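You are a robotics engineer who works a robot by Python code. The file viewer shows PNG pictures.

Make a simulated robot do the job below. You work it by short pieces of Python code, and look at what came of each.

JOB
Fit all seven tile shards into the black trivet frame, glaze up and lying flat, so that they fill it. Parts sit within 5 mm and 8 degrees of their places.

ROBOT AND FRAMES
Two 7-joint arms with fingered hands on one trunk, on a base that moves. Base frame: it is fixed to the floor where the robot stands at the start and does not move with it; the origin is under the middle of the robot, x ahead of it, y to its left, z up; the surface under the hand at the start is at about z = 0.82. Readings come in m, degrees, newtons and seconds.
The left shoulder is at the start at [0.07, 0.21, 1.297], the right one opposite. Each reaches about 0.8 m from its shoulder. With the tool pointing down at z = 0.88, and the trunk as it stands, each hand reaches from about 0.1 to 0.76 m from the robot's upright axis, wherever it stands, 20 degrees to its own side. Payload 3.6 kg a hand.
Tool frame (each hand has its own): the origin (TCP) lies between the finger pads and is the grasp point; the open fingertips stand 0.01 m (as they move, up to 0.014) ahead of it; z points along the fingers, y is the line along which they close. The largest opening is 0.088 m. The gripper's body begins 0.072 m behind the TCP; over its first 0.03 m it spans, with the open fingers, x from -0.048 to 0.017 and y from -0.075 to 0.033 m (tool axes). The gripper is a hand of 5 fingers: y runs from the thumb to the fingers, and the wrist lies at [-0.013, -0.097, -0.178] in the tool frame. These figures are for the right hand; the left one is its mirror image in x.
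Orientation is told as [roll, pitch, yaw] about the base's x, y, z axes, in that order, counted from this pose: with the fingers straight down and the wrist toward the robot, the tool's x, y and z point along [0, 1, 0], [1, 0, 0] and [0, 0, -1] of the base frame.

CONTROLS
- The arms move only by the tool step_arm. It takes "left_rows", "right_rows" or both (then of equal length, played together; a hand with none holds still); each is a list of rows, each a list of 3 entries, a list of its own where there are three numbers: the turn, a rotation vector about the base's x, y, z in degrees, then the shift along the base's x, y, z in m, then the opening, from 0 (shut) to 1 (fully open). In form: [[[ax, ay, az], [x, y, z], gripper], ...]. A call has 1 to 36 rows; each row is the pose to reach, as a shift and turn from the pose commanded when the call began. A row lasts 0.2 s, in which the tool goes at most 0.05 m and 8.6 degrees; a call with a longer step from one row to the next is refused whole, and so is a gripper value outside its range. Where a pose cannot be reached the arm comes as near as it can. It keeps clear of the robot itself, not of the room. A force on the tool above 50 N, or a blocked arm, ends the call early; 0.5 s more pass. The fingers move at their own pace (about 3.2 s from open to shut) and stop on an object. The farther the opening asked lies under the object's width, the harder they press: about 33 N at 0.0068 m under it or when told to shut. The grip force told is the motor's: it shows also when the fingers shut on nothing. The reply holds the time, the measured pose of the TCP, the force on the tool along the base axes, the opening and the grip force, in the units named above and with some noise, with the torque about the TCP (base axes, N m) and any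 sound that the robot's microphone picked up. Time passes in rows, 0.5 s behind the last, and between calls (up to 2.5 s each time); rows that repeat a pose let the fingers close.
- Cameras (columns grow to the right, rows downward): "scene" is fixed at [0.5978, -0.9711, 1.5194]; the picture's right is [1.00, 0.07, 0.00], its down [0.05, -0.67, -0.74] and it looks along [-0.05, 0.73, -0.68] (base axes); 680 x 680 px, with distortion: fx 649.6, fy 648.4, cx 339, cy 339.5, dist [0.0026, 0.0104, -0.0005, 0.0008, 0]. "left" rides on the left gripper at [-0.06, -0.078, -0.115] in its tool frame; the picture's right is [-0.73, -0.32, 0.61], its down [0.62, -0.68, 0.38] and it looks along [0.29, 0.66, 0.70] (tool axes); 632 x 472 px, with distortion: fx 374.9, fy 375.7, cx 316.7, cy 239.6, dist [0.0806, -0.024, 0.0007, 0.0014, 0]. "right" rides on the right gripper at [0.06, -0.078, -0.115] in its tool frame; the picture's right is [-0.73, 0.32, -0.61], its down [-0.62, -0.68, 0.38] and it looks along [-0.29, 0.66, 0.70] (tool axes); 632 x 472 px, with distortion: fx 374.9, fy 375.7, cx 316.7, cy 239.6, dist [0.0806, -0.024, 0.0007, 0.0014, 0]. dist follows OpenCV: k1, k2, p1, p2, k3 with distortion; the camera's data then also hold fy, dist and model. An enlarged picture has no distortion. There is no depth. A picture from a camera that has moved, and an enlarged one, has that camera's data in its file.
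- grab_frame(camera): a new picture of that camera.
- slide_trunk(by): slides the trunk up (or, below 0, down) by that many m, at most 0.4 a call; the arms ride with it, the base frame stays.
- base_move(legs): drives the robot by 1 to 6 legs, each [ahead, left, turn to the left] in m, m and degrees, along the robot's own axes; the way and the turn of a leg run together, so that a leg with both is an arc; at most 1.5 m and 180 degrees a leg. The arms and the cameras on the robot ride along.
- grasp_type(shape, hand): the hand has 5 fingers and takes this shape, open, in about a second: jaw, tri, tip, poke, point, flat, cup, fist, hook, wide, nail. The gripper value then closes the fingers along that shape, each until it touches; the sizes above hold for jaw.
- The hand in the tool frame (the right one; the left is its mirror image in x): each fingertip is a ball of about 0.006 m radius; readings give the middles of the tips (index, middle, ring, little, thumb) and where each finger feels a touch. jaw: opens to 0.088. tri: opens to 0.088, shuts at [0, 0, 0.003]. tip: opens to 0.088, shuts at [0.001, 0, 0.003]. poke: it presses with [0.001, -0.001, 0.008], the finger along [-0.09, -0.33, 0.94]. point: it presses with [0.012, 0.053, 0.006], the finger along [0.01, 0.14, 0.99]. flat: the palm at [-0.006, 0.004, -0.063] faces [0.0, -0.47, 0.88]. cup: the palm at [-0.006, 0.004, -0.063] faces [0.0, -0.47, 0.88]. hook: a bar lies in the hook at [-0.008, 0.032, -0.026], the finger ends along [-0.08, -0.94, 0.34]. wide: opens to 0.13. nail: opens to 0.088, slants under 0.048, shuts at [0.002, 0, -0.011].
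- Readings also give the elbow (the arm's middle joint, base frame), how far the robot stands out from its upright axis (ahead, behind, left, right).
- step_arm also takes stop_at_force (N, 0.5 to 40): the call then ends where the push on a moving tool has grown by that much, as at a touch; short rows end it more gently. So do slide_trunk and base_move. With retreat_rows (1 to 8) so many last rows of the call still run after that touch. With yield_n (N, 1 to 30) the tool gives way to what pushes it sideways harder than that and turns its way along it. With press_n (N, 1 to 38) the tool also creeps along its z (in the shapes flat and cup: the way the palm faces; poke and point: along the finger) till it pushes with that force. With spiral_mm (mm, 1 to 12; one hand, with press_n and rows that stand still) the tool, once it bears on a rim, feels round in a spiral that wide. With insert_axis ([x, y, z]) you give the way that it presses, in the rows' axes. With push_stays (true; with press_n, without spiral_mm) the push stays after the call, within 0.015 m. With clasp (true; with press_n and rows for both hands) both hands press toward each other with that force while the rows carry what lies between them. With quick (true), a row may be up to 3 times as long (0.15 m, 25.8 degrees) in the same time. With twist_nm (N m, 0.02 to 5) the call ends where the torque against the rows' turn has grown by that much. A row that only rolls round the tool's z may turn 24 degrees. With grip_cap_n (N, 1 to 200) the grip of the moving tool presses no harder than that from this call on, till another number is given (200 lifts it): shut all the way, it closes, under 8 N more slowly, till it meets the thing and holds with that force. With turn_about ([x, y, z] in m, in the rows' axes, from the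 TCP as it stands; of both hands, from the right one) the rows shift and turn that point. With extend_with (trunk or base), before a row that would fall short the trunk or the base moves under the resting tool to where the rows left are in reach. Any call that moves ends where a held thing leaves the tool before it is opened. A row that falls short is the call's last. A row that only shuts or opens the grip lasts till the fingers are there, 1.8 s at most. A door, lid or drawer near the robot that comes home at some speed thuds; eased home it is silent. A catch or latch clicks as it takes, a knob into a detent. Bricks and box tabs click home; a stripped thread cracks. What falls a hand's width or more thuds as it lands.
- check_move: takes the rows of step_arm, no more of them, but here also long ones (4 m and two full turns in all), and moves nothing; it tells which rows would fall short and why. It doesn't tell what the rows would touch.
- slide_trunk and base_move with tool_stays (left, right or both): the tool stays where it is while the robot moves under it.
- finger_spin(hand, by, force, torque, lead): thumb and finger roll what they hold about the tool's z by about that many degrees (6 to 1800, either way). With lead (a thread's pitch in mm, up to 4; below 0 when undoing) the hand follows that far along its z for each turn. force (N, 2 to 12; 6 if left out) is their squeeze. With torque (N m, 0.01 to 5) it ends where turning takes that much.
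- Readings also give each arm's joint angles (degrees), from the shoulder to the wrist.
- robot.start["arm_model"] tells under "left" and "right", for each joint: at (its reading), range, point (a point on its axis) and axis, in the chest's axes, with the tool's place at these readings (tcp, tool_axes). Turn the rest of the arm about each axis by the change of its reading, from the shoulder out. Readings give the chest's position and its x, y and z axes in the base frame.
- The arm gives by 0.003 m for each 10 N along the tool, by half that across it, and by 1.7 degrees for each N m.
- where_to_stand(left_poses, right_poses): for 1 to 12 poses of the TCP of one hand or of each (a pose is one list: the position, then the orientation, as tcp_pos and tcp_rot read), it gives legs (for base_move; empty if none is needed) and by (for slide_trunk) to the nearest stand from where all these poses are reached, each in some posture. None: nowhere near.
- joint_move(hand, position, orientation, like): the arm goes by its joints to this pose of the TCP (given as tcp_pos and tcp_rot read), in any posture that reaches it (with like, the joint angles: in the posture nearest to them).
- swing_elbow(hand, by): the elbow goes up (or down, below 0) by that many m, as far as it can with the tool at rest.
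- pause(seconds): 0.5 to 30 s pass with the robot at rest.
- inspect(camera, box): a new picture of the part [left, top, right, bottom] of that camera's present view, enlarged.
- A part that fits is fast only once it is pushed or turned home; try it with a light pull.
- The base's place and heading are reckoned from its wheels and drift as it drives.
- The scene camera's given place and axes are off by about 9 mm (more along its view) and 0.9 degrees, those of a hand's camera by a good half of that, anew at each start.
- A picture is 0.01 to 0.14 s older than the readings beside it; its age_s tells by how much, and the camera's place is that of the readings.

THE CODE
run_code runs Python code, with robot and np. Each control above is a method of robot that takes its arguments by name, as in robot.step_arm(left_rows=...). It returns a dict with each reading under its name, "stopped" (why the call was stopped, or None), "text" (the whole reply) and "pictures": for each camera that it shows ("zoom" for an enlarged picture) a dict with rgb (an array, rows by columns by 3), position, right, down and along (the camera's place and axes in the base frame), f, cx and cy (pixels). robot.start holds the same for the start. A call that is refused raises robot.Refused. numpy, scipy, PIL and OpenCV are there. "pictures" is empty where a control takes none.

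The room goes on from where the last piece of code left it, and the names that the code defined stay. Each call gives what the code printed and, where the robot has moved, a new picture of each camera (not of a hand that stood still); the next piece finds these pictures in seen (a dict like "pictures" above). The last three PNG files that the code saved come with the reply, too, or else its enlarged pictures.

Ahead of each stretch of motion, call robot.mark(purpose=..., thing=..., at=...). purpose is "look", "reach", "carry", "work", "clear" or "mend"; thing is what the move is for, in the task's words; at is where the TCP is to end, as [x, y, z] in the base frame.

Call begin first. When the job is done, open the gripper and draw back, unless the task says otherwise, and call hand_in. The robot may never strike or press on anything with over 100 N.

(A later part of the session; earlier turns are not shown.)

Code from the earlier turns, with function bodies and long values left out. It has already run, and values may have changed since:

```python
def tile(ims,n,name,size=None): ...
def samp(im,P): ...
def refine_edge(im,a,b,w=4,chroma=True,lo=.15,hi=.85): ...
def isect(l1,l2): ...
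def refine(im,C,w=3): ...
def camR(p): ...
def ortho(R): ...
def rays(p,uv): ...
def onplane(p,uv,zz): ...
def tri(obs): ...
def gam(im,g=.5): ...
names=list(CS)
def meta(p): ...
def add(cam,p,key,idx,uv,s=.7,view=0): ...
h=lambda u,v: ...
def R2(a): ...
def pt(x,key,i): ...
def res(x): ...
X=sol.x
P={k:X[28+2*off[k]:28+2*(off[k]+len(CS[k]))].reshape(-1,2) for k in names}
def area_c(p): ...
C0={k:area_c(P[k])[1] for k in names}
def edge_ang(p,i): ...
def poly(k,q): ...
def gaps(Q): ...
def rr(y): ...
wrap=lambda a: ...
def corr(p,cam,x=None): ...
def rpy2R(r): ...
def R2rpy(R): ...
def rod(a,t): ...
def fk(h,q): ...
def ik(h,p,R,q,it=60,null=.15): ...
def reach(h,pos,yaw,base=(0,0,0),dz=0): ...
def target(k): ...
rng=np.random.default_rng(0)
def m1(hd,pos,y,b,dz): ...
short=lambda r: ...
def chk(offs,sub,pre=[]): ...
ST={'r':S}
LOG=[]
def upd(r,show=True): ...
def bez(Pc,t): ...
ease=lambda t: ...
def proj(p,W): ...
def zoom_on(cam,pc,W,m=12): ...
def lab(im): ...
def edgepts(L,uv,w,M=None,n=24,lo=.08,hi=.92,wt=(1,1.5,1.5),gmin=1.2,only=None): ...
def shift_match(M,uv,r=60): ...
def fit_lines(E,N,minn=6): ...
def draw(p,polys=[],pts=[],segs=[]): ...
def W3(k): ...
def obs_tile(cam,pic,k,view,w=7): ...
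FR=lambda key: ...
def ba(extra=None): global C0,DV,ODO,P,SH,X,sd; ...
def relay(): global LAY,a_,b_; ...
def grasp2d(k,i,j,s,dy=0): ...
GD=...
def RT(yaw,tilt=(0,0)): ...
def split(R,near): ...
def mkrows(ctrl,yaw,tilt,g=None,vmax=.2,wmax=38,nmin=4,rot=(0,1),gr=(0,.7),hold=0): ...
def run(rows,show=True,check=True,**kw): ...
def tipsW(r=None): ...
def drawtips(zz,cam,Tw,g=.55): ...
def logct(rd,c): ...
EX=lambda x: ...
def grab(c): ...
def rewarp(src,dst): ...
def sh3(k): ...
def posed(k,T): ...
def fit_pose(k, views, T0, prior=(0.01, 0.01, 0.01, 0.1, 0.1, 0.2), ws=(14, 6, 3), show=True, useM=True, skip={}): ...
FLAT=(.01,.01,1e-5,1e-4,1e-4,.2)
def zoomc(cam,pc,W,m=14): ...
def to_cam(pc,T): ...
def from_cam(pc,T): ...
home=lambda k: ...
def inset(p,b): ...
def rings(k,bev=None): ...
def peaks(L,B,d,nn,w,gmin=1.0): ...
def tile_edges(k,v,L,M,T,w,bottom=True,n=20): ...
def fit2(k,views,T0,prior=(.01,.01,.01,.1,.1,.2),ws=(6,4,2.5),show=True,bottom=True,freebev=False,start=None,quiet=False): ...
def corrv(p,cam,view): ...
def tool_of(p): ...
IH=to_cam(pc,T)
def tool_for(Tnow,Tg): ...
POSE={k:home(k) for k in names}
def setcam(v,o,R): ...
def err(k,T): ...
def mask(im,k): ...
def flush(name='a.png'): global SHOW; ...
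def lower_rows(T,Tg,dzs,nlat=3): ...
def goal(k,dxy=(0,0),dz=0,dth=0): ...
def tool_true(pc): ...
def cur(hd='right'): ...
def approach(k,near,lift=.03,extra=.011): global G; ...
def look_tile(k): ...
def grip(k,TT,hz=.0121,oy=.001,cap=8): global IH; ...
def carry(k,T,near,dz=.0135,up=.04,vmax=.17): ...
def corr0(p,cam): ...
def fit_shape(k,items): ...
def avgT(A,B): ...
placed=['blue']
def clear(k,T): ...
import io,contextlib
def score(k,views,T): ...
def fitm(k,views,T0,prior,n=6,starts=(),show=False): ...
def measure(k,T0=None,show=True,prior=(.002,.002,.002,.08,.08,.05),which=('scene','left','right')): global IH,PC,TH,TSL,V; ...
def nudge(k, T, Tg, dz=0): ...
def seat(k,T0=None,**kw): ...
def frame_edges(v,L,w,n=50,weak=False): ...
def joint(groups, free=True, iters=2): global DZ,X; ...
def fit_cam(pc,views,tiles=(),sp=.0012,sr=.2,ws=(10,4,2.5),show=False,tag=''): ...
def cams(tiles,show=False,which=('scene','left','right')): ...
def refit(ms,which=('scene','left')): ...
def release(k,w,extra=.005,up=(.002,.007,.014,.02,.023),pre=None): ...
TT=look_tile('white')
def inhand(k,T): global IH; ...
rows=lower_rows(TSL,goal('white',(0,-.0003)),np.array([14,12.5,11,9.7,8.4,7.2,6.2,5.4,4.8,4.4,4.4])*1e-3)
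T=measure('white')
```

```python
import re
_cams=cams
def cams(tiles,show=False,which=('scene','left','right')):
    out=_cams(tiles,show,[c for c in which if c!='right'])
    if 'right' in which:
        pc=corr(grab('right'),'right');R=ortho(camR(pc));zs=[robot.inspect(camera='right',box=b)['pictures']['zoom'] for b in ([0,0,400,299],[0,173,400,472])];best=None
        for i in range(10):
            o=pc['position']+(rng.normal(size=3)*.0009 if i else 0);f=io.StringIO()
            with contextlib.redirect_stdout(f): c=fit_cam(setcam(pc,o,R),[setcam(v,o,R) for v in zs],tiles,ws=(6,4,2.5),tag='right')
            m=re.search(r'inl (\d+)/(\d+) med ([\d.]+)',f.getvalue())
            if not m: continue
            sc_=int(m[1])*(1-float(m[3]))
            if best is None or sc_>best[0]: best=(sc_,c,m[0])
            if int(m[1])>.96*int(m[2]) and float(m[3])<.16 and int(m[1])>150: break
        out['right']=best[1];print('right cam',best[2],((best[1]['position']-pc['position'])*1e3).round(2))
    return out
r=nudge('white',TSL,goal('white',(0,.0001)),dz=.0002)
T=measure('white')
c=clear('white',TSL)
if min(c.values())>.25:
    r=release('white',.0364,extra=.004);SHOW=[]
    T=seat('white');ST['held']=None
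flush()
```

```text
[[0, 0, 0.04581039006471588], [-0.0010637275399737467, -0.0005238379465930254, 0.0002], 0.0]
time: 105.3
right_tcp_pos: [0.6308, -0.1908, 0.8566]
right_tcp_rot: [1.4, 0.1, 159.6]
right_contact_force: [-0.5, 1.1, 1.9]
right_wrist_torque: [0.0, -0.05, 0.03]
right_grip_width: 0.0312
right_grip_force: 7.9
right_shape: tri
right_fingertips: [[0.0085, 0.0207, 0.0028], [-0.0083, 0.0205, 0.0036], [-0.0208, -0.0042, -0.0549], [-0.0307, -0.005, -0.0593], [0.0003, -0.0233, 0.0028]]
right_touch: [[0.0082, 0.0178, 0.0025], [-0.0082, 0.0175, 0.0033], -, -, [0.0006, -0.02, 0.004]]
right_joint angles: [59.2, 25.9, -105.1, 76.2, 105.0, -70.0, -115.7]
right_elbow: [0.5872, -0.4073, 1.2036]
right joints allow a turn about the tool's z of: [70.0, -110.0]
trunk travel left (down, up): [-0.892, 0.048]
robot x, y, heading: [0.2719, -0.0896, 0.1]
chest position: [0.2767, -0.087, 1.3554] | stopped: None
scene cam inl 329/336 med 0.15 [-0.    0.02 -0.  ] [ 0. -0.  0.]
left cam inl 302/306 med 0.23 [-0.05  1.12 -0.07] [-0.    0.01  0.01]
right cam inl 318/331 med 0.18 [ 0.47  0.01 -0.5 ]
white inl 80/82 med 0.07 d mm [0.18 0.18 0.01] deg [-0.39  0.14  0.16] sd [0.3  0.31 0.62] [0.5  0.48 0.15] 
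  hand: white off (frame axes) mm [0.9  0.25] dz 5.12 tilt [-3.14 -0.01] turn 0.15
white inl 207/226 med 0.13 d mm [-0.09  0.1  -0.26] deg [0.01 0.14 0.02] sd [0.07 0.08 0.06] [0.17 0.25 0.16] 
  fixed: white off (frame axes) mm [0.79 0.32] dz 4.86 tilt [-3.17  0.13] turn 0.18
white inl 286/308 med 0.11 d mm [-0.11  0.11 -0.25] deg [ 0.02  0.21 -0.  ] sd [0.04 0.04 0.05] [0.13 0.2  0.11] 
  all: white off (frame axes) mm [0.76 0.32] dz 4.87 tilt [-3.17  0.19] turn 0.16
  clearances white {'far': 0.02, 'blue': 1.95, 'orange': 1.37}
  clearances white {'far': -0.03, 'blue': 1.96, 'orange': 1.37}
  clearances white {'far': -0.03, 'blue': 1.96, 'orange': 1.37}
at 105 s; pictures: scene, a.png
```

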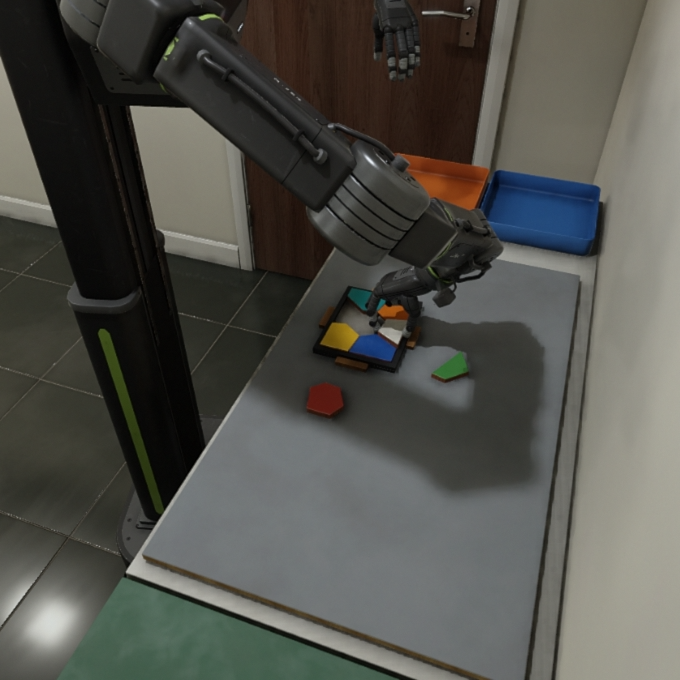

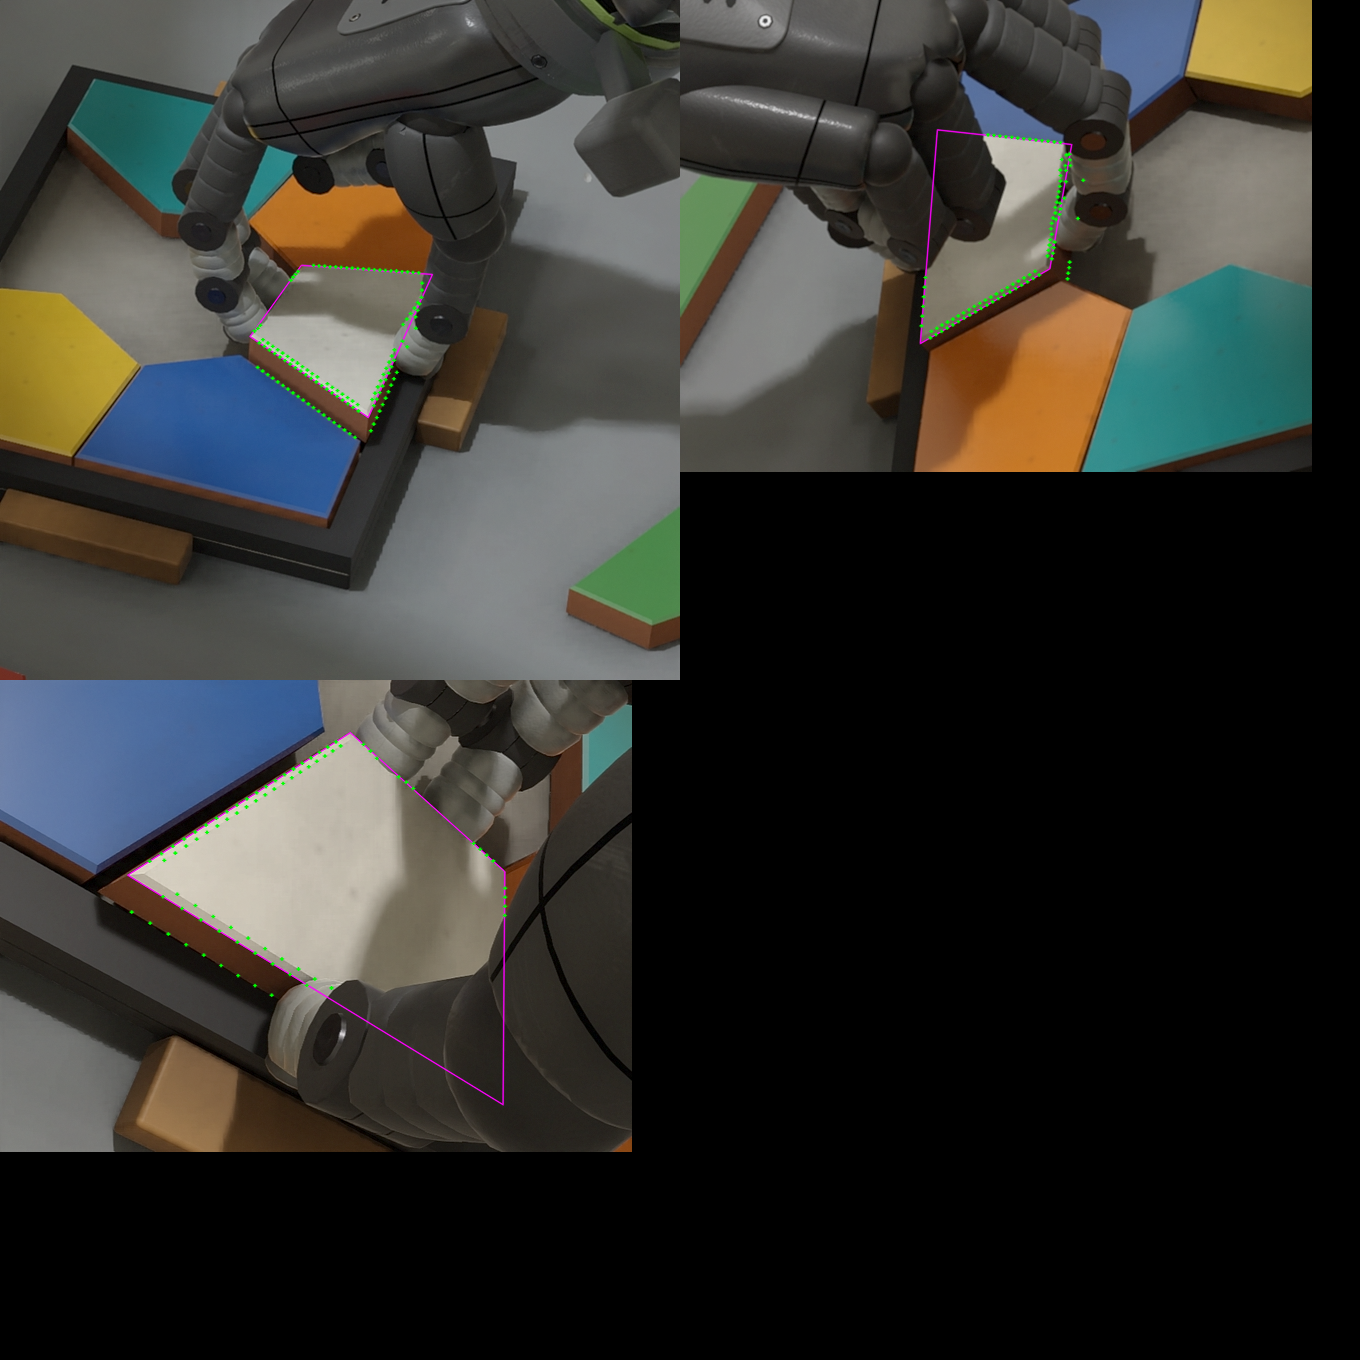

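```python
r=nudge('white',T,goal('white',(.0001,.0002),dth=-.15),dz=.0008)
T=measure('white')
c=clear('white',T)
if min(c.values())>.25:
    r=release('white',.0364,extra=.004);SHOW=[]
    T=seat('white');ST['held']=None
flush()
```

```text
[[0, 0, -0.30827029938341866], [-0.0006622130110806035, 7.934987917113112e-05, 0.0008], 0.0]
time: 106.1
right_tcp_pos: [0.6311, -0.1917, 0.8572]
right_tcp_rot: [1.6, 0.1, 159.6]
right_contact_force: [0.4, 0.6, -0.9]
right_wrist_torque: [0.02, -0.02, 0.01]
right_grip_width: 0.0312
right_grip_force: 8.0
right_shape: tri
right_fingertips: [[0.0085, 0.0207, 0.0028], [-0.0083, 0.0205, 0.0036], [-0.0208, -0.0042, -0.0549], [-0.0307, -0.005, -0.0593], [0.0003, -0.0233, 0.0028]]
right_touch: [[0.008, 0.018, 0.003], [-0.0076, 0.0175, 0.0024], -, -, [0.0002, -0.0178, 0.0023]]
right_joint angles: [59.1, 26.1, -105.2, 76.6, 104.9, -69.9, -115.3]
right_elbow: [0.5872, -0.4073, 1.2036]
right joints allow a turn about the tool's z of: [70.0, -120.0]
trunk travel left (down, up): [-0.892, 0.048]
robot x, y, heading: [0.2719, -0.0896, 0.1]
chest position: [0.2768, -0.0873, 1.3554] | stopped: None
scene cam inl 335/349 med 0.15 [-0.    0.02 -0.01] [-0. -0. -0.]
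left cam inl 306/310 med 0.21 [-0.06  1.   -0.05] [-0.01  0.01  0.01]
right cam inl 314/329 med 0.18 [-0.29  0.77  0.56]
white inl 79/79 med 0.07 d mm [ 0.04 -0.09 -0.02] deg [-0.03  0.08 -0.13] sd [0.31 0.32 0.63] [0.51 0.5  0.16] 
  hand: white off (frame axes) mm [-0.56 -0.24] dz 5.34 tilt [-3.22  0.07] turn 0.01
white inl 192/222 med 0.12 d mm [ 0.02  0.08 -0.47] deg [-0.01  0.15  0.07] sd [0.07 0.08 0.06] [0.18 0.25 0.16] 
  fixed: white off (frame axes) mm [-0.56 -0.16] dz 4.87 tilt [-3.27  0.21] turn 0.09
white inl 267/306 med 0.18 d mm [-0.12  0.11 -0.38] deg [-0.12  0.23 -0.03] sd [0.04 0.05 0.05] [0.14 0.23 0.12] 
  all: white off (frame axes) mm [-0.71 -0.17] dz 4.95 tilt [-3.4   0.26] turn -0.01
  clearances white {'far': 1.6, 'blue': 0.76, 'orange': 1.59}
  clearances white {'far': 1.39, 'blue': 0.89, 'orange': 1.55}
  clearances white {'far': 1.6, 'blue': 0.76, 'orange': 1.59}
time: 109.4
right_tcp_pos: [0.6301, -0.1921, 0.8784]
right_tcp_rot: [1.4, 0.0, 159.7]
right_contact_force: [0.7, -0.7, -0.5]
right_wrist_torque: [-0.02, 0.01, 0.0]
right_grip_width: 0.0401
right_grip_force: 0.1
right_shape: tri
right_fingertips: [[0.0081, 0.0253, 0.003], [-0.0085, 0.0258, 0.004], [-0.0206, -0.006, -0.0463], [-0.0312, -0.0066, -0.0529], [0.0, -0.0265, 0.0033]]
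right_joint angles: [62.2, 28.1, -105.9, 81.4, 106.0, -70.3, -112.9]
right_elbow: [0.5912, -0.4152, 1.2135]
right joints allow a turn about the tool's z of: [70.0, -120.0]
trunk travel left (down, up): [-0.892, 0.048]
robot x, y, heading: [0.2719, -0.0896, 0.1]
chest position: [0.2773, -0.0879, 1.3553] | stopped: None
scene cam inl 337/342 med 0.14 [ 0.    0.02 -0.  ] [ 0. -0. -0.]
left cam inl 332/333 med 0.20 [-0.13  1.05 -0.01] [-0.01  0.01  0.01]
right cam inl 368/395 med 0.19 [-0.2  -0.16  0.84]
white inl 94/99 med 0.10 d mm [-1.51 -0.26  0.37] deg [ 0.   -0.1   0.26] sd [0.36 0.37 0.91] [0.73 0.71 0.17] 
  hand: white off (frame axes) mm [-1.39 -0.65] dz 0.37 tilt [ 0.03 -0.09] turn 0.26
white inl 230/230 med 0.10 d mm [-0.17  0.2  -0.38] deg [0.02 0.02 0.01] sd [0.05 0.07 0.06] [0.16 0.21 0.15] 
  fixed: white off (frame axes) mm [-1.6 -0.5] dz -0.02 tilt [ 0.04 -0.07] turn 0.27
white inl 318/319 med 0.16 d mm [-0.16  0.17 -0.4 ] deg [0.05 0.12 0.03] sd [0.03 0.04 0.05] [0.14 0.21 0.11] 
  all: white off (frame axes) mm [-1.59 -0.54] dz -0.04 tilt [0.05 0.03] turn 0.29
  clearances white {'far': 2.27, 'blue': 0.44, 'orange': 1.08}
  clearances white {'far': 2.28, 'blue': 0.48, 'orange': 1.05}
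white inl 232/235 med 0.12 d mm [-0.01 -0.01 -0.  ] deg [ 0.   -0.    0.28] sd [0.05 0.06 0.01] [0.01 0.01 0.18] 
  flat: white off (frame axes) mm [-1.61 -0.51] dz -0.00 tilt [ 0. -0.] turn 0.28
  clearances white {'far': 2.3, 'blue': 0.45, 'orange': 1.06}
at 109 s; pictures: scene, right, a.png
```

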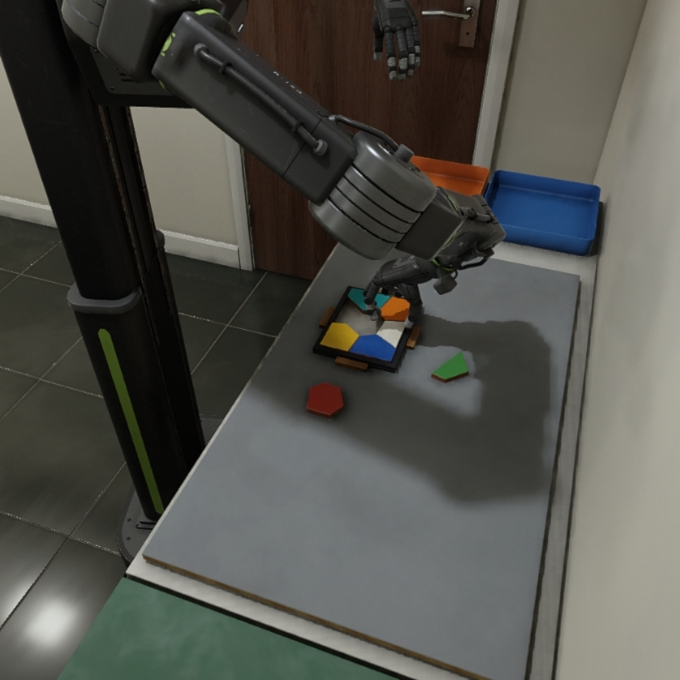

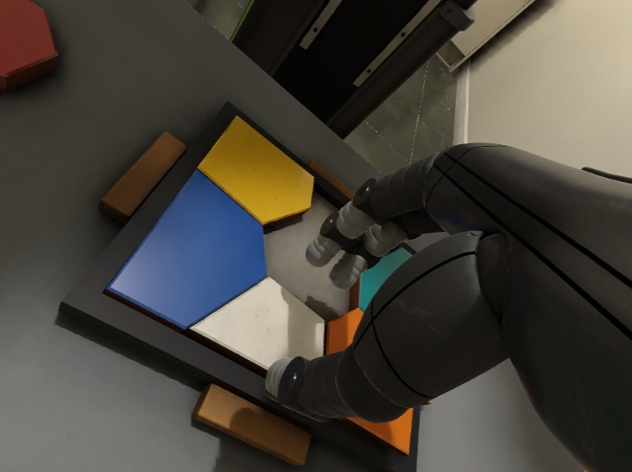

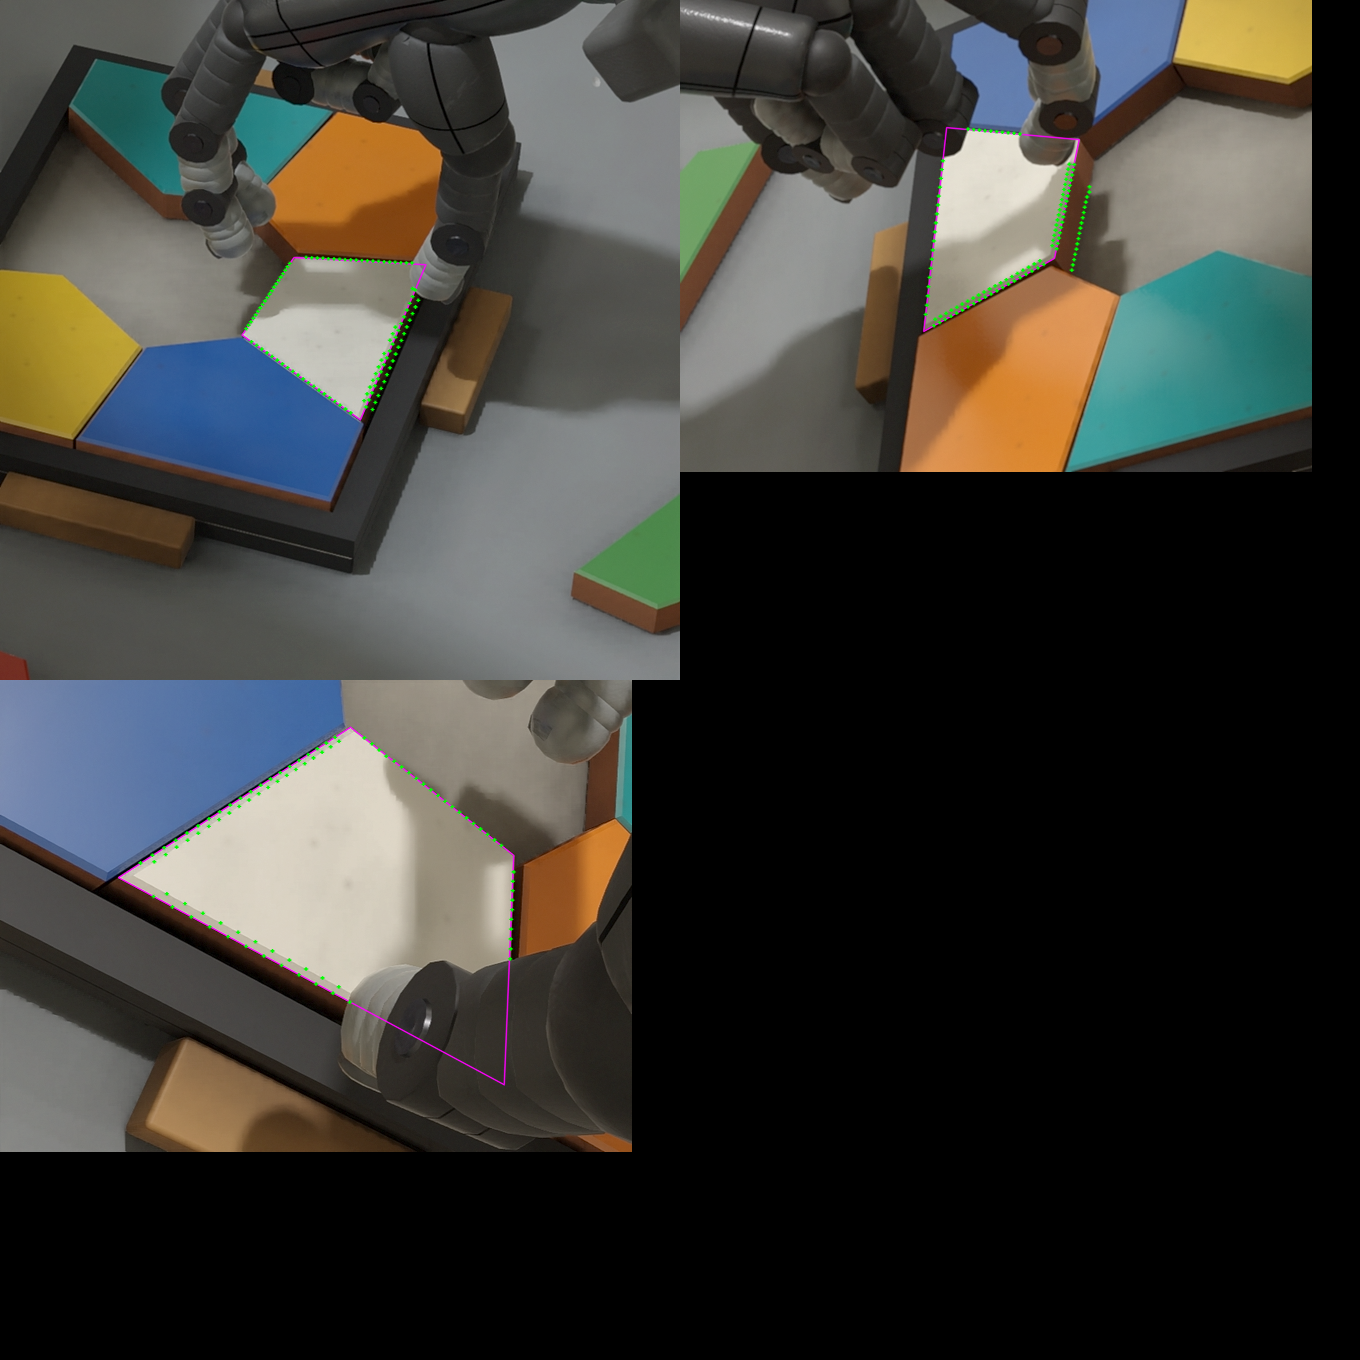

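```python
p,R=cur();ux=np.r_[R2(X[24])@[1,0],0];rv=R[:,0]*6
rows=[[(rv*a).tolist(),(-.003*ux*a+[0,0,-z_]).tolist(),ST['g']] for a,z_ in ((.3,.002),(.7,.006),(1,.011),(1,.016),(1,.020),(1,.0228),(1,.0238))]
rows+=[[rv.tolist(),(ux*s*1e-3+[0,0,-.0238]).tolist(),ST['g']] for s in (-2,-1,0,.8,1.6,2.3,3,3.6,4.1,4.6,4.6)]
robot.mark(purpose='work',thing='white tile shard',at=(p+rows[-1][1]).tolist())
r=run(rows,stop_at_force=2.2)
PC=cams([m for m in names if m!='white'],False,('scene','left'))
vs=[zoomc(c,PC[c],posed('white',POSE['white']),14) for c in PC]
Tn=fitm('white',vs,goal('white',(.0006,0)),(.002,.002,.001,.03,.03,.05),6,[POSE['white']],show=True);err('white',Tn);clear('white',Tn);flush()
```

```text
time: 113.2
right_tcp_pos: [0.6347, -0.1951, 0.8559]
right_tcp_rot: [1.4, 5.8, 159.2]
right_contact_force: [-1.1, 0.7, 0.3]
right_wrist_torque: [0.04, -0.02, 0.01]
right_grip_width: 0.0411
right_grip_force: 0.0
right_shape: tri
right_fingertips: [[0.0077, 0.0268, 0.0034], [-0.007, 0.0268, 0.0033], [-0.0206, -0.006, -0.0463], [-0.0312, -0.0066, -0.0529], [0.0, -0.0265, 0.0033]]
right_touch: [[0.0083, 0.0214, 0.0032], -, -, -, -]
right_joint angles: [60.9, 27.3, -107.5, 81.5, 99.5, -65.4, -109.7]
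right_elbow: [0.5888, -0.4135, 1.2081]
right joints allow a turn about the tool's z of: [210.0, -130.0]
trunk travel left (down, up): [-0.892, 0.048]
robot x, y, heading: [0.2719, -0.0896, 0.1]
chest position: [0.2771, -0.0878, 1.3553] | stopped: None
scene cam inl 347/350 med 0.16 [-0.    0.02 -0.01] [-0. -0. -0.]
left cam inl 302/311 med 0.25 [-0.1   1.03 -0.04] [-0.01  0.01  0.  ]
white inl 189/202 med 0.15 d mm [ 0.02 -0.75 -0.02] deg [0.2  0.13 0.07] sd [0.06 0.08 0.07] [0.22 0.27 0.19] 
white off (frame axes) mm [ 0.82 -0.72] dz -0.02 tilt [0.16 0.18] turn 0.07
  clearances white {'far': 0.01, 'blue': 1.47, 'orange': 1.9}
at 113 s; pictures: scene, right, a.png
```

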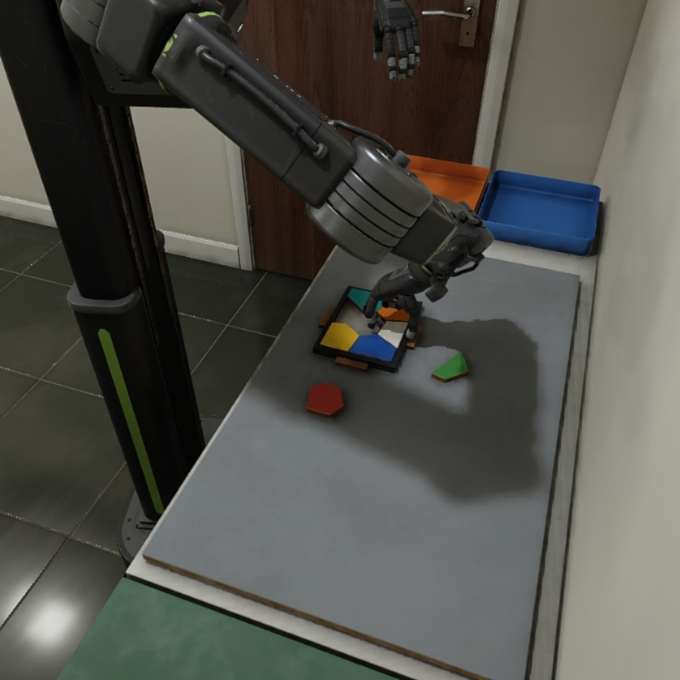

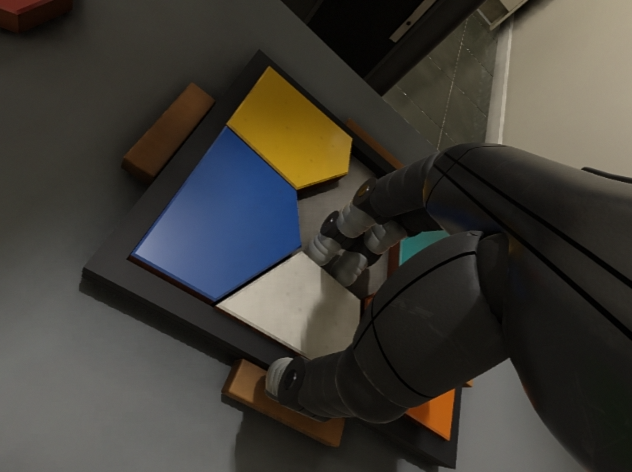

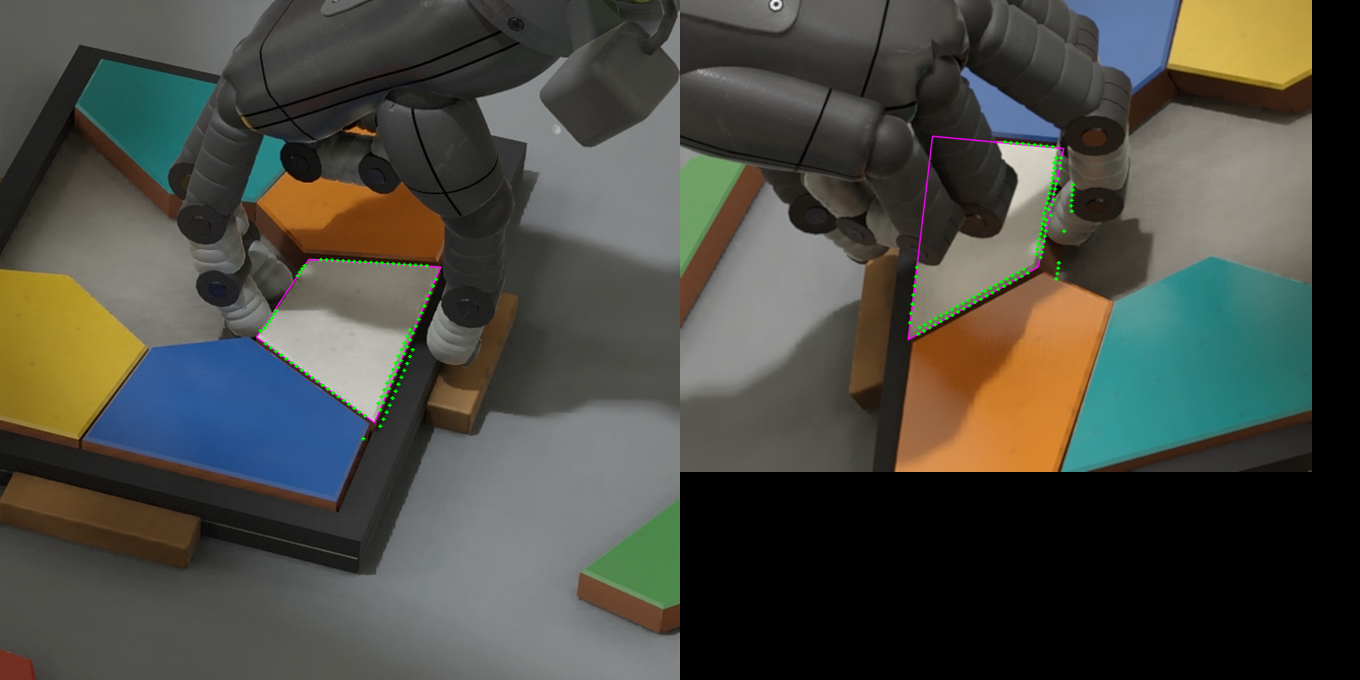

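```python
POSE['white']=fitm('white',vs,goal('white',(.0008,-.0007)),FLAT,2,[Tn])
for s in (.036,.038,.041):
    for dy in (-7,-4): print(dy,grasp2d('green',0,2,s,dy)['info'])
GD['green']=(0,2,.0365,-7)
k='green';G=grasp2d(k,*GD[k]);print(G['info']);p,R=cur();tg=np.r_[G['c'],X[18]+.036]
b=p-.005*ux
rows=mkrows([b+[0,0,.012],b+[0,0,.045],p+(tg-p)*[.2,.2,0]+[0,0,.04],tg+[0,0,.02],tg],G['yaw'],(0,0),g=(G['w']+.012)/.088,hold=1,rot=(.2,1),gr=(.4,.8),nmin=14)
print(((ST['path']-p)*1e3).round(1)[:8])
robot.mark(purpose='reach',thing='green tile shard',at=[*G['c'],X[18]+.012]);r=run(rows)
TT=look_tile(k);print(TT[0]-np.r_[G['c'],X[18]],split(TT[1],G['yaw']));flush()
```

```text
white inl 189/202 med 0.24 d mm [ 0.02 -0.08  0.  ] deg [0.   0.   0.09] sd [0.05 0.07 0.01] [0.01 0.01 0.19] 
-7 L 70.2 s 36.0 | thumb at 28.2 of 40.8, slope 12.2 | com off -0.2 | w 31.6 yaw 130.7
-4 L 70.2 s 36.0 | thumb at 30.2 of 40.8, slope 15.2 | com off 0.5 | w 32.1 yaw 133.7
-7 L 70.2 s 38.0 | thumb at 26.2 of 40.8, slope 12.2 | com off -2.2 | w 31.0 yaw 130.7
-4 L 70.2 s 38.0 | thumb at 28.2 of 40.8, slope 15.2 | com off -1.5 | w 31.4 yaw 133.7
-7 L 70.2 s 41.0 | thumb at 23.1 of 40.8, slope 12.2 | com off -5.1 | w 29.9 yaw 130.7
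-4 L 70.2 s 41.0 | thumb at 25.1 of 40.8, slope 15.2 | com off -4.4 | w 30.4 yaw 133.7
L 70.2 s 36.5 | thumb at 27.7 of 40.8, slope 12.2 | com off -0.7 | w 31.5 yaw 130.7
[[  0.    0.    0. ]
 [ -0.3   0.1   0.8]
 [ -1.    0.3   3.3]
 [ -1.8   0.4   8.4]
 [ -1.5  -0.2  15.9]
 [  1.7  -2.8  24.2]
 [  8.9  -8.1  30.6]
 [ 20.3 -16.3  34.3]]
time: 116.5
right_tcp_pos: [0.7244, -0.2626, 0.8688]
right_tcp_rot: [0.0, 0.2, 130.9]
right_contact_force: [-0.2, -0.2, 0.0]
right_wrist_torque: [0.0, 0.04, -0.06]
right_grip_width: 0.0427
right_grip_force: 0.0
right_shape: tri
right_fingertips: [[0.0077, 0.0268, 0.0034], [-0.007, 0.0268, 0.0033], [-0.0206, -0.006, -0.0463], [-0.0312, -0.0066, -0.0529], [0.0, -0.0278, 0.0031]]
right_joint angles: [59.3, 32.1, -97.8, 60.3, 117.2, -67.6, -116.3]
right_elbow: [0.5794, -0.4374, 1.2141]
right joints allow a turn about the tool's z of: [60.0, -80.0]
trunk travel left (down, up): [-0.892, 0.048]
robot x, y, heading: [0.2719, -0.0896, 0.1]
chest position: [0.2774, -0.0883, 1.3573] | stopped: None
green inl 75/79 med 0.12 d mm [-0.13  0.82  0.27] deg [ 0.01 -0.03  0.05] sd [0.08 0.21 0.36] [0.17 0.16 0.2 ]
green inl 144/144 med 0.08 d mm [-0.12  0.74  0.46] deg [ 0.03 -0.02  0.08] sd [0.05 0.17 0.33] [0.16 0.16 0.18] 
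[-0.001   0.0005  0.0346] (np.float64(130.95264241498694), array([0.0769, 0.0227]))
at 117 s; pictures: scene, right, a.png
```

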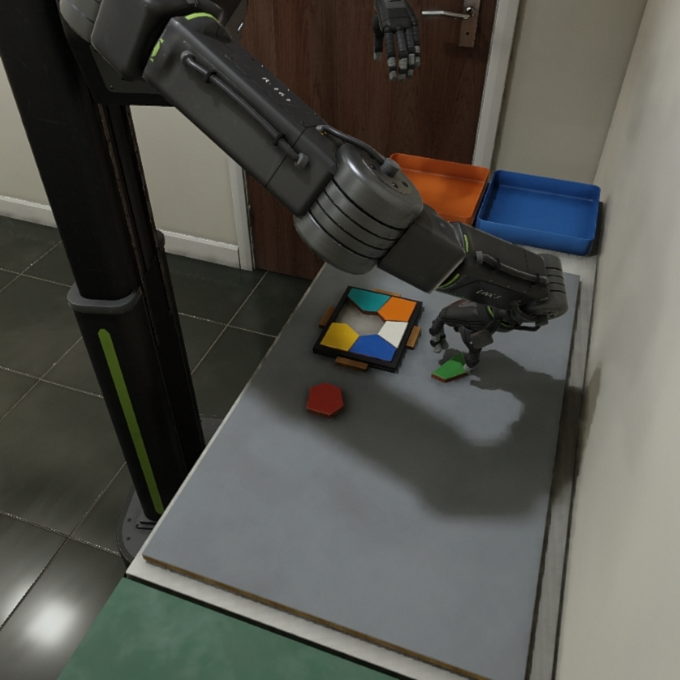

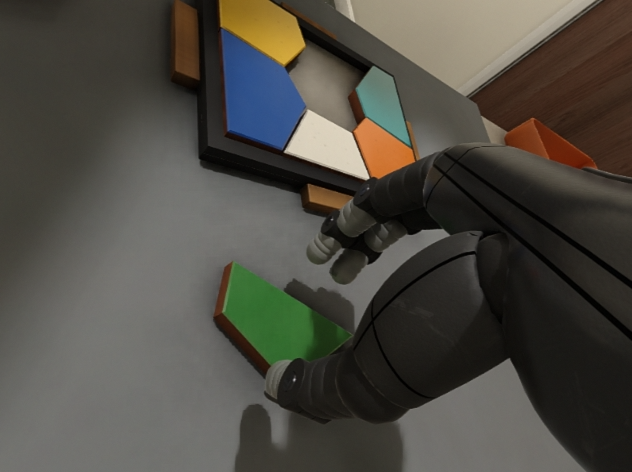

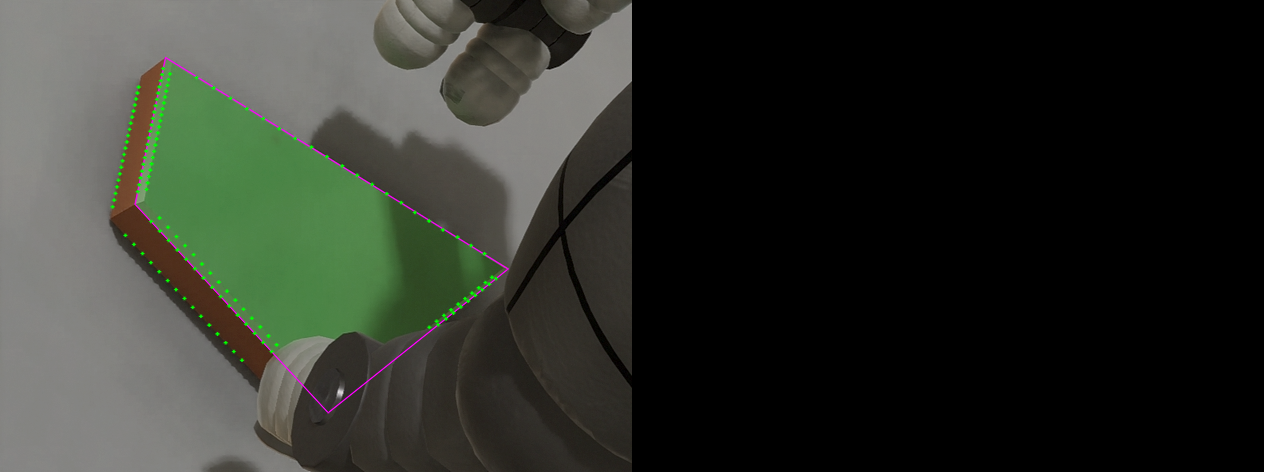

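```python
PC=cams([m for m in names],False,('scene','left'));refit(placed)
T=grip('green',TT,hz=.0121,oy=.0003);ST['held']='green';T=inhand('green',T);flush()
```

```text
scene cam inl 465/466 med 0.14 [-0.    0.02 -0.01] [-0.  0. -0.]
left cam inl 409/415 med 0.17 [-0.14  0.9   0.01] [-0.    0.01  0.01]
  refit score 277 blue off (frame axes) mm [-0.26 -0.36] dz -0.01 tilt [-0.  0.] turn 0.19
  refit score 267 teal off (frame axes) mm [0.65 0.55] dz 0.00 tilt [ 0. -0.] turn -0.06
  refit score 295 yellow off (frame axes) mm [ 0.23 -0.56] dz -0.00 tilt [-0.  0.] turn -0.33
  refit score 268 orange off (frame axes) mm [0.   0.21] dz -0.00 tilt [ 0. -0.] turn -1.21
  refit score 220 white off (frame axes) mm [ 0.77 -0.65] dz -0.00 tilt [-0. -0.] turn -0.03
time: 119.8
right_tcp_pos: [0.7267, -0.2613, 0.8466]
right_tcp_rot: [0.0, 0.2, 130.4]
right_contact_force: [0.4, -0.6, 0.1]
right_mean force: [0.1, -0.18, 0.44]
right_wrist_torque: [0.0, 0.0, -0.02]
right_grip_width: 0.027
right_grip_force: 7.6
right_shape: tri
right_fingertips: [[0.0082, 0.0181, 0.0034], [-0.0074, 0.0196, 0.0028], [-0.0207, -0.0072, -0.0509], [-0.0301, -0.0062, -0.0563], [0.0003, -0.0209, 0.0018]]
right_touch: [[0.0063, 0.0137, 0.0033], [-0.0082, 0.0163, 0.0037], -, -, [-0.002, -0.016, 0.0041]]
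right_joint angles: [56.8, 28.8, -96.7, 53.3, 117.5, -68.0, -119.7]
right_elbow: [0.5806, -0.4186, 1.1995]
right joints allow a turn about the tool's z of: [60.0, -80.0]
trunk travel left (down, up): [-0.892, 0.048]
robot x, y, heading: [0.2719, -0.0896, 0.1]
chest position: [0.2773, -0.0883, 1.3573] | stopped: None
green inl 50/55 med 0.23 d mm [ 2.15 -0.31  0.16] deg [0.04 0.03 0.24] sd [0.14 0.29 0.42] [0.17 0.17 0.33]
green inl 105/111 med 0.12 d mm [ 2.14 -0.16 -0.09] deg [0.3  0.11 0.06] sd [0.18 0.49 0.75] [0.37 0.48 0.33] 
green inl 105/111 med 0.11 d mm [ 2.17 -0.22 -0.04] deg [0.12 0.03 0.03] sd [0.15 0.46 0.72] [0.25 0.27 0.3 ]
at 120 s; pictures: scene, right, a.png
```

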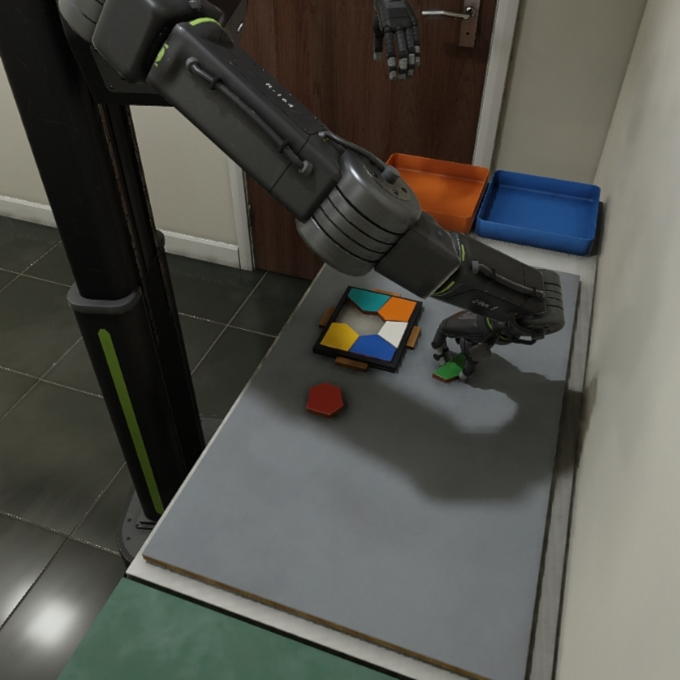

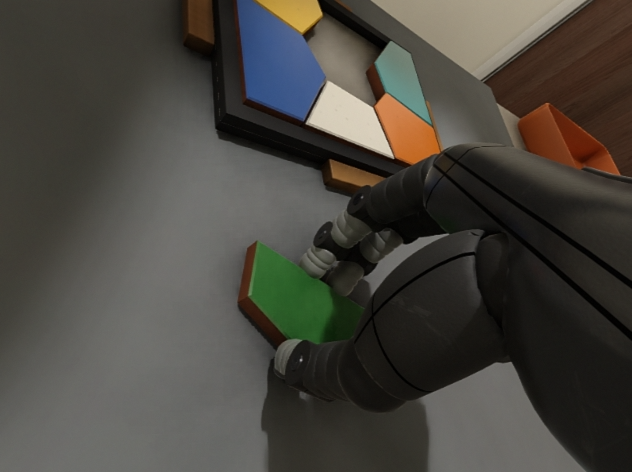

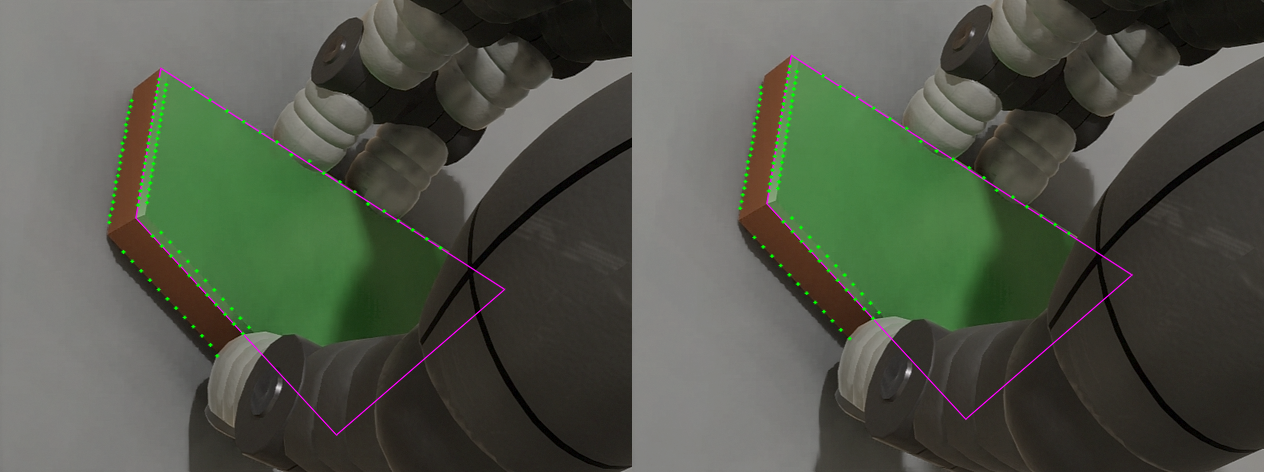

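```python
r=carry('green',T,158,dz=.014,up=.05)
T=measure('green');flush()
```

```text
[ 0.5594 -0.1497  0.8671] 157.16074407632954 [0.2759 0.1213]
16
time: 121.4
right_tcp_pos: [0.7092, -0.2514, 0.8778]
right_tcp_rot: [0.1, 0.2, 136.2]
right_contact_force: [-0.3, 0.9, -0.4]
right_wrist_torque: [-0.01, -0.01, -0.02]
right_grip_width: 0.0074
right_grip_force: 0.0
right_shape: tri
right_fingertips: [[0.0065, 0.01, 0.0036], [-0.0063, 0.01, 0.0026], [-0.0209, -0.0058, -0.0467], [-0.0309, -0.0067, -0.0514], [0.0005, -0.0111, 0.0028]]
right_joint angles: [59.8, 32.9, -97.7, 65.7, 114.1, -68.9, -115.3]
right_elbow: [0.5815, -0.4415, 1.2161]
right joints allow a turn about the tool's z of: [60.0, -90.0]
trunk travel left (down, up): [-0.893, 0.047]
robot x, y, heading: [0.2719, -0.0896, 0.1]
chest position: [0.2772, -0.0883, 1.3573]
stopped in row 6 (right hand): the held thing left the tool; the commanded pose is now the measured one | stopped: stopped in row 6 (right hand): the held thing left the tool; the commanded pose is now the measured one
scene cam inl 468/469 med 0.14 [ 0.    0.03 -0.01] [-0.  0. -0.]
left cam inl 382/387 med 0.18 [-0.13  0.97  0.04] [-0.01  0.01  0.01]
right cam inl 314/316 med 0.15 [-0.8   0.03  0.56]
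Traceback (most recent call last):
  File "code57", line 3, in <module>
    T=measure('green');flush()
  File "code34", line 29, in measure
    if 'right' in V: TH=fitm(k,[V['right']],T,prior);print('  hand:',end=' ');err(k,TH)
                        ~~~~^^^^^^^^^^^^^^^^^^^^^^^^
  File "code34", line 23, in fitm
    out.sort(key=lambda o:-o[0]);return fit2(k,views,T0,prior,(2.5,),show=show,start=out[0][1])
                                                                                     ~~~^^^
IndexError: list index out of range
at 121 s; pictures: scene, right, 569_zoom.png, 570_zoom.png, 571_zoom.png
```

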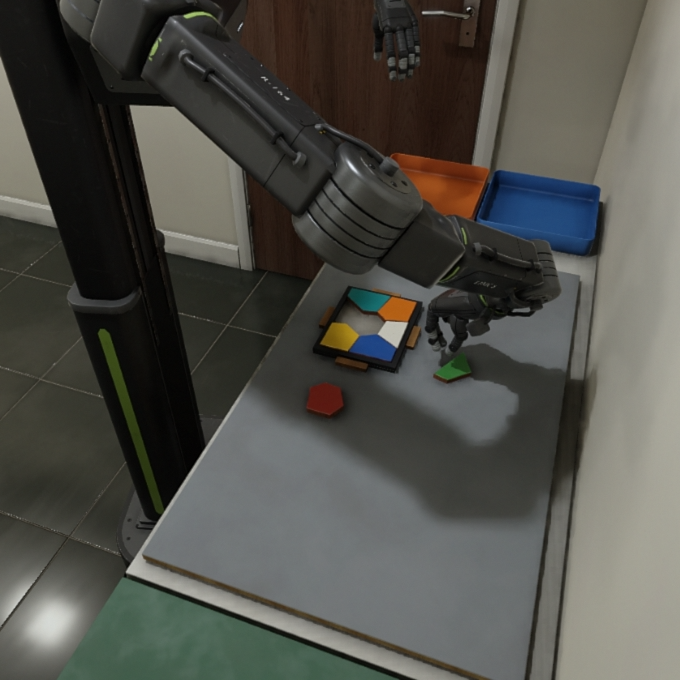

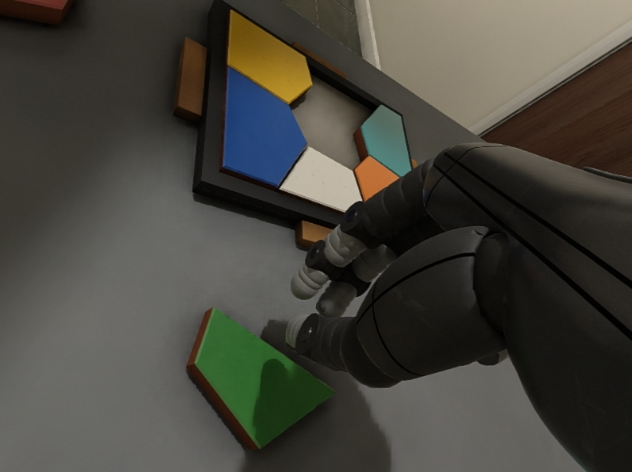

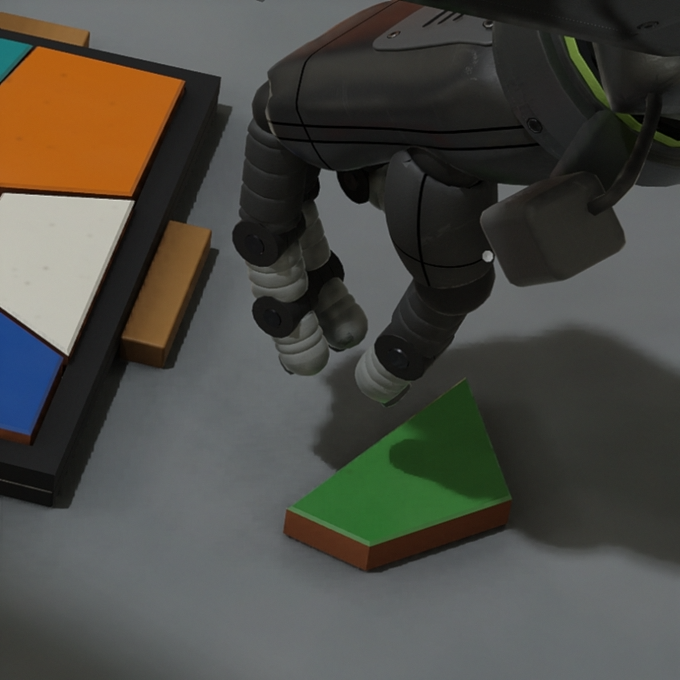

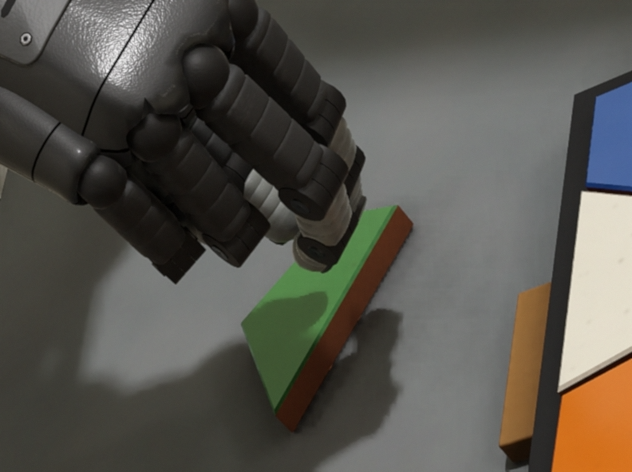

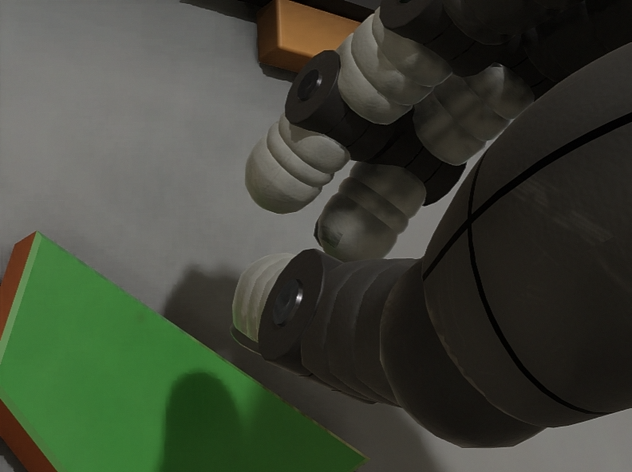

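```python
k='green'
vs=[zoomc(c,PC[c],posed(k,home(k)),22) for c in ('scene','left','right')]
uv=proj(vs[0],posed(k,home(k)));sh=shift_match(mask(vs[0]['rgb'],k),uv);c1=onplane(vs[0],proj(vs[0],home(k)[0])+sh,home(k)[0][2])[0]
Tn=fitm(k,vs,(c1,np.eye(3)),FLAT,6,show=True);print(Tn[0]-home(k)[0])
HOME={'green':Tn};home=lambda k:HOME.get(k,(np.r_[C0[k],X[18]+X[19]],np.eye(3)))
P[k]=posed(k,Tn)[:,:2];POSE[k]=Tn
def look_tile(k):
    pc=corr(grab('right'),'right');zz=zoomc('right',pc,posed(k,home(k)),20);pri=(.002,.002,.001,.003,.003,.01)
    T=fitm(k,[zz],home(k),pri,6,show=True)
    Tc=to_cam(pc,T);Rc=home(k)[1]@Tc[1].T;return tool_true(setcam(pc,home(k)[0]-Rc@Tc[0],Rc))
flush()
for l in LOG:
    if l.get('right_touch') and l['right_grip_force']>5 and l['right_tcp_pos'][2]<.85: print(l['time'],l['right_grip_width'],[t[2] for t in np.array(l['right_fingertips'])[[0,1,4]].tolist()],[t and t[2] for t in l['right_touch']])
```

```text
green inl 421/428 med 0.24 d mm [-0.25 -0.48 -0.  ] deg [ 0.   -0.   -0.45] sd [0.04 0.03 0.01] [0.01 0.01 0.12] 
[ 0.0032 -0.0009 -0.    ]
21.4 0.0605 [0.0022, 0.0028, 0.0039] [0.0034, 0.002, None, None, 0.0033]
40.4 0.0616 [0.0032, 0.003, 0.0029] [0.0029, 0.0026, None, None, 0.0027]
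63.1 0.0524 [0.0021, 0.0029, 0.0023] [0.0035, 0.0033, None, None, 0.002]
82.0 0.0554 [0.0031, 0.0027, 0.0024] [0.0033, 0.0032, None, None, 0.0032]
98.1 0.0316 [0.0041, 0.0029, 0.0028] [0.0037, 0.0024, None, None, 0.0024]
119.8 0.027 [0.0034, 0.0028, 0.0018] [0.0033, 0.0037, None, None, 0.0041]
at 121 s; pictures: a.png
```

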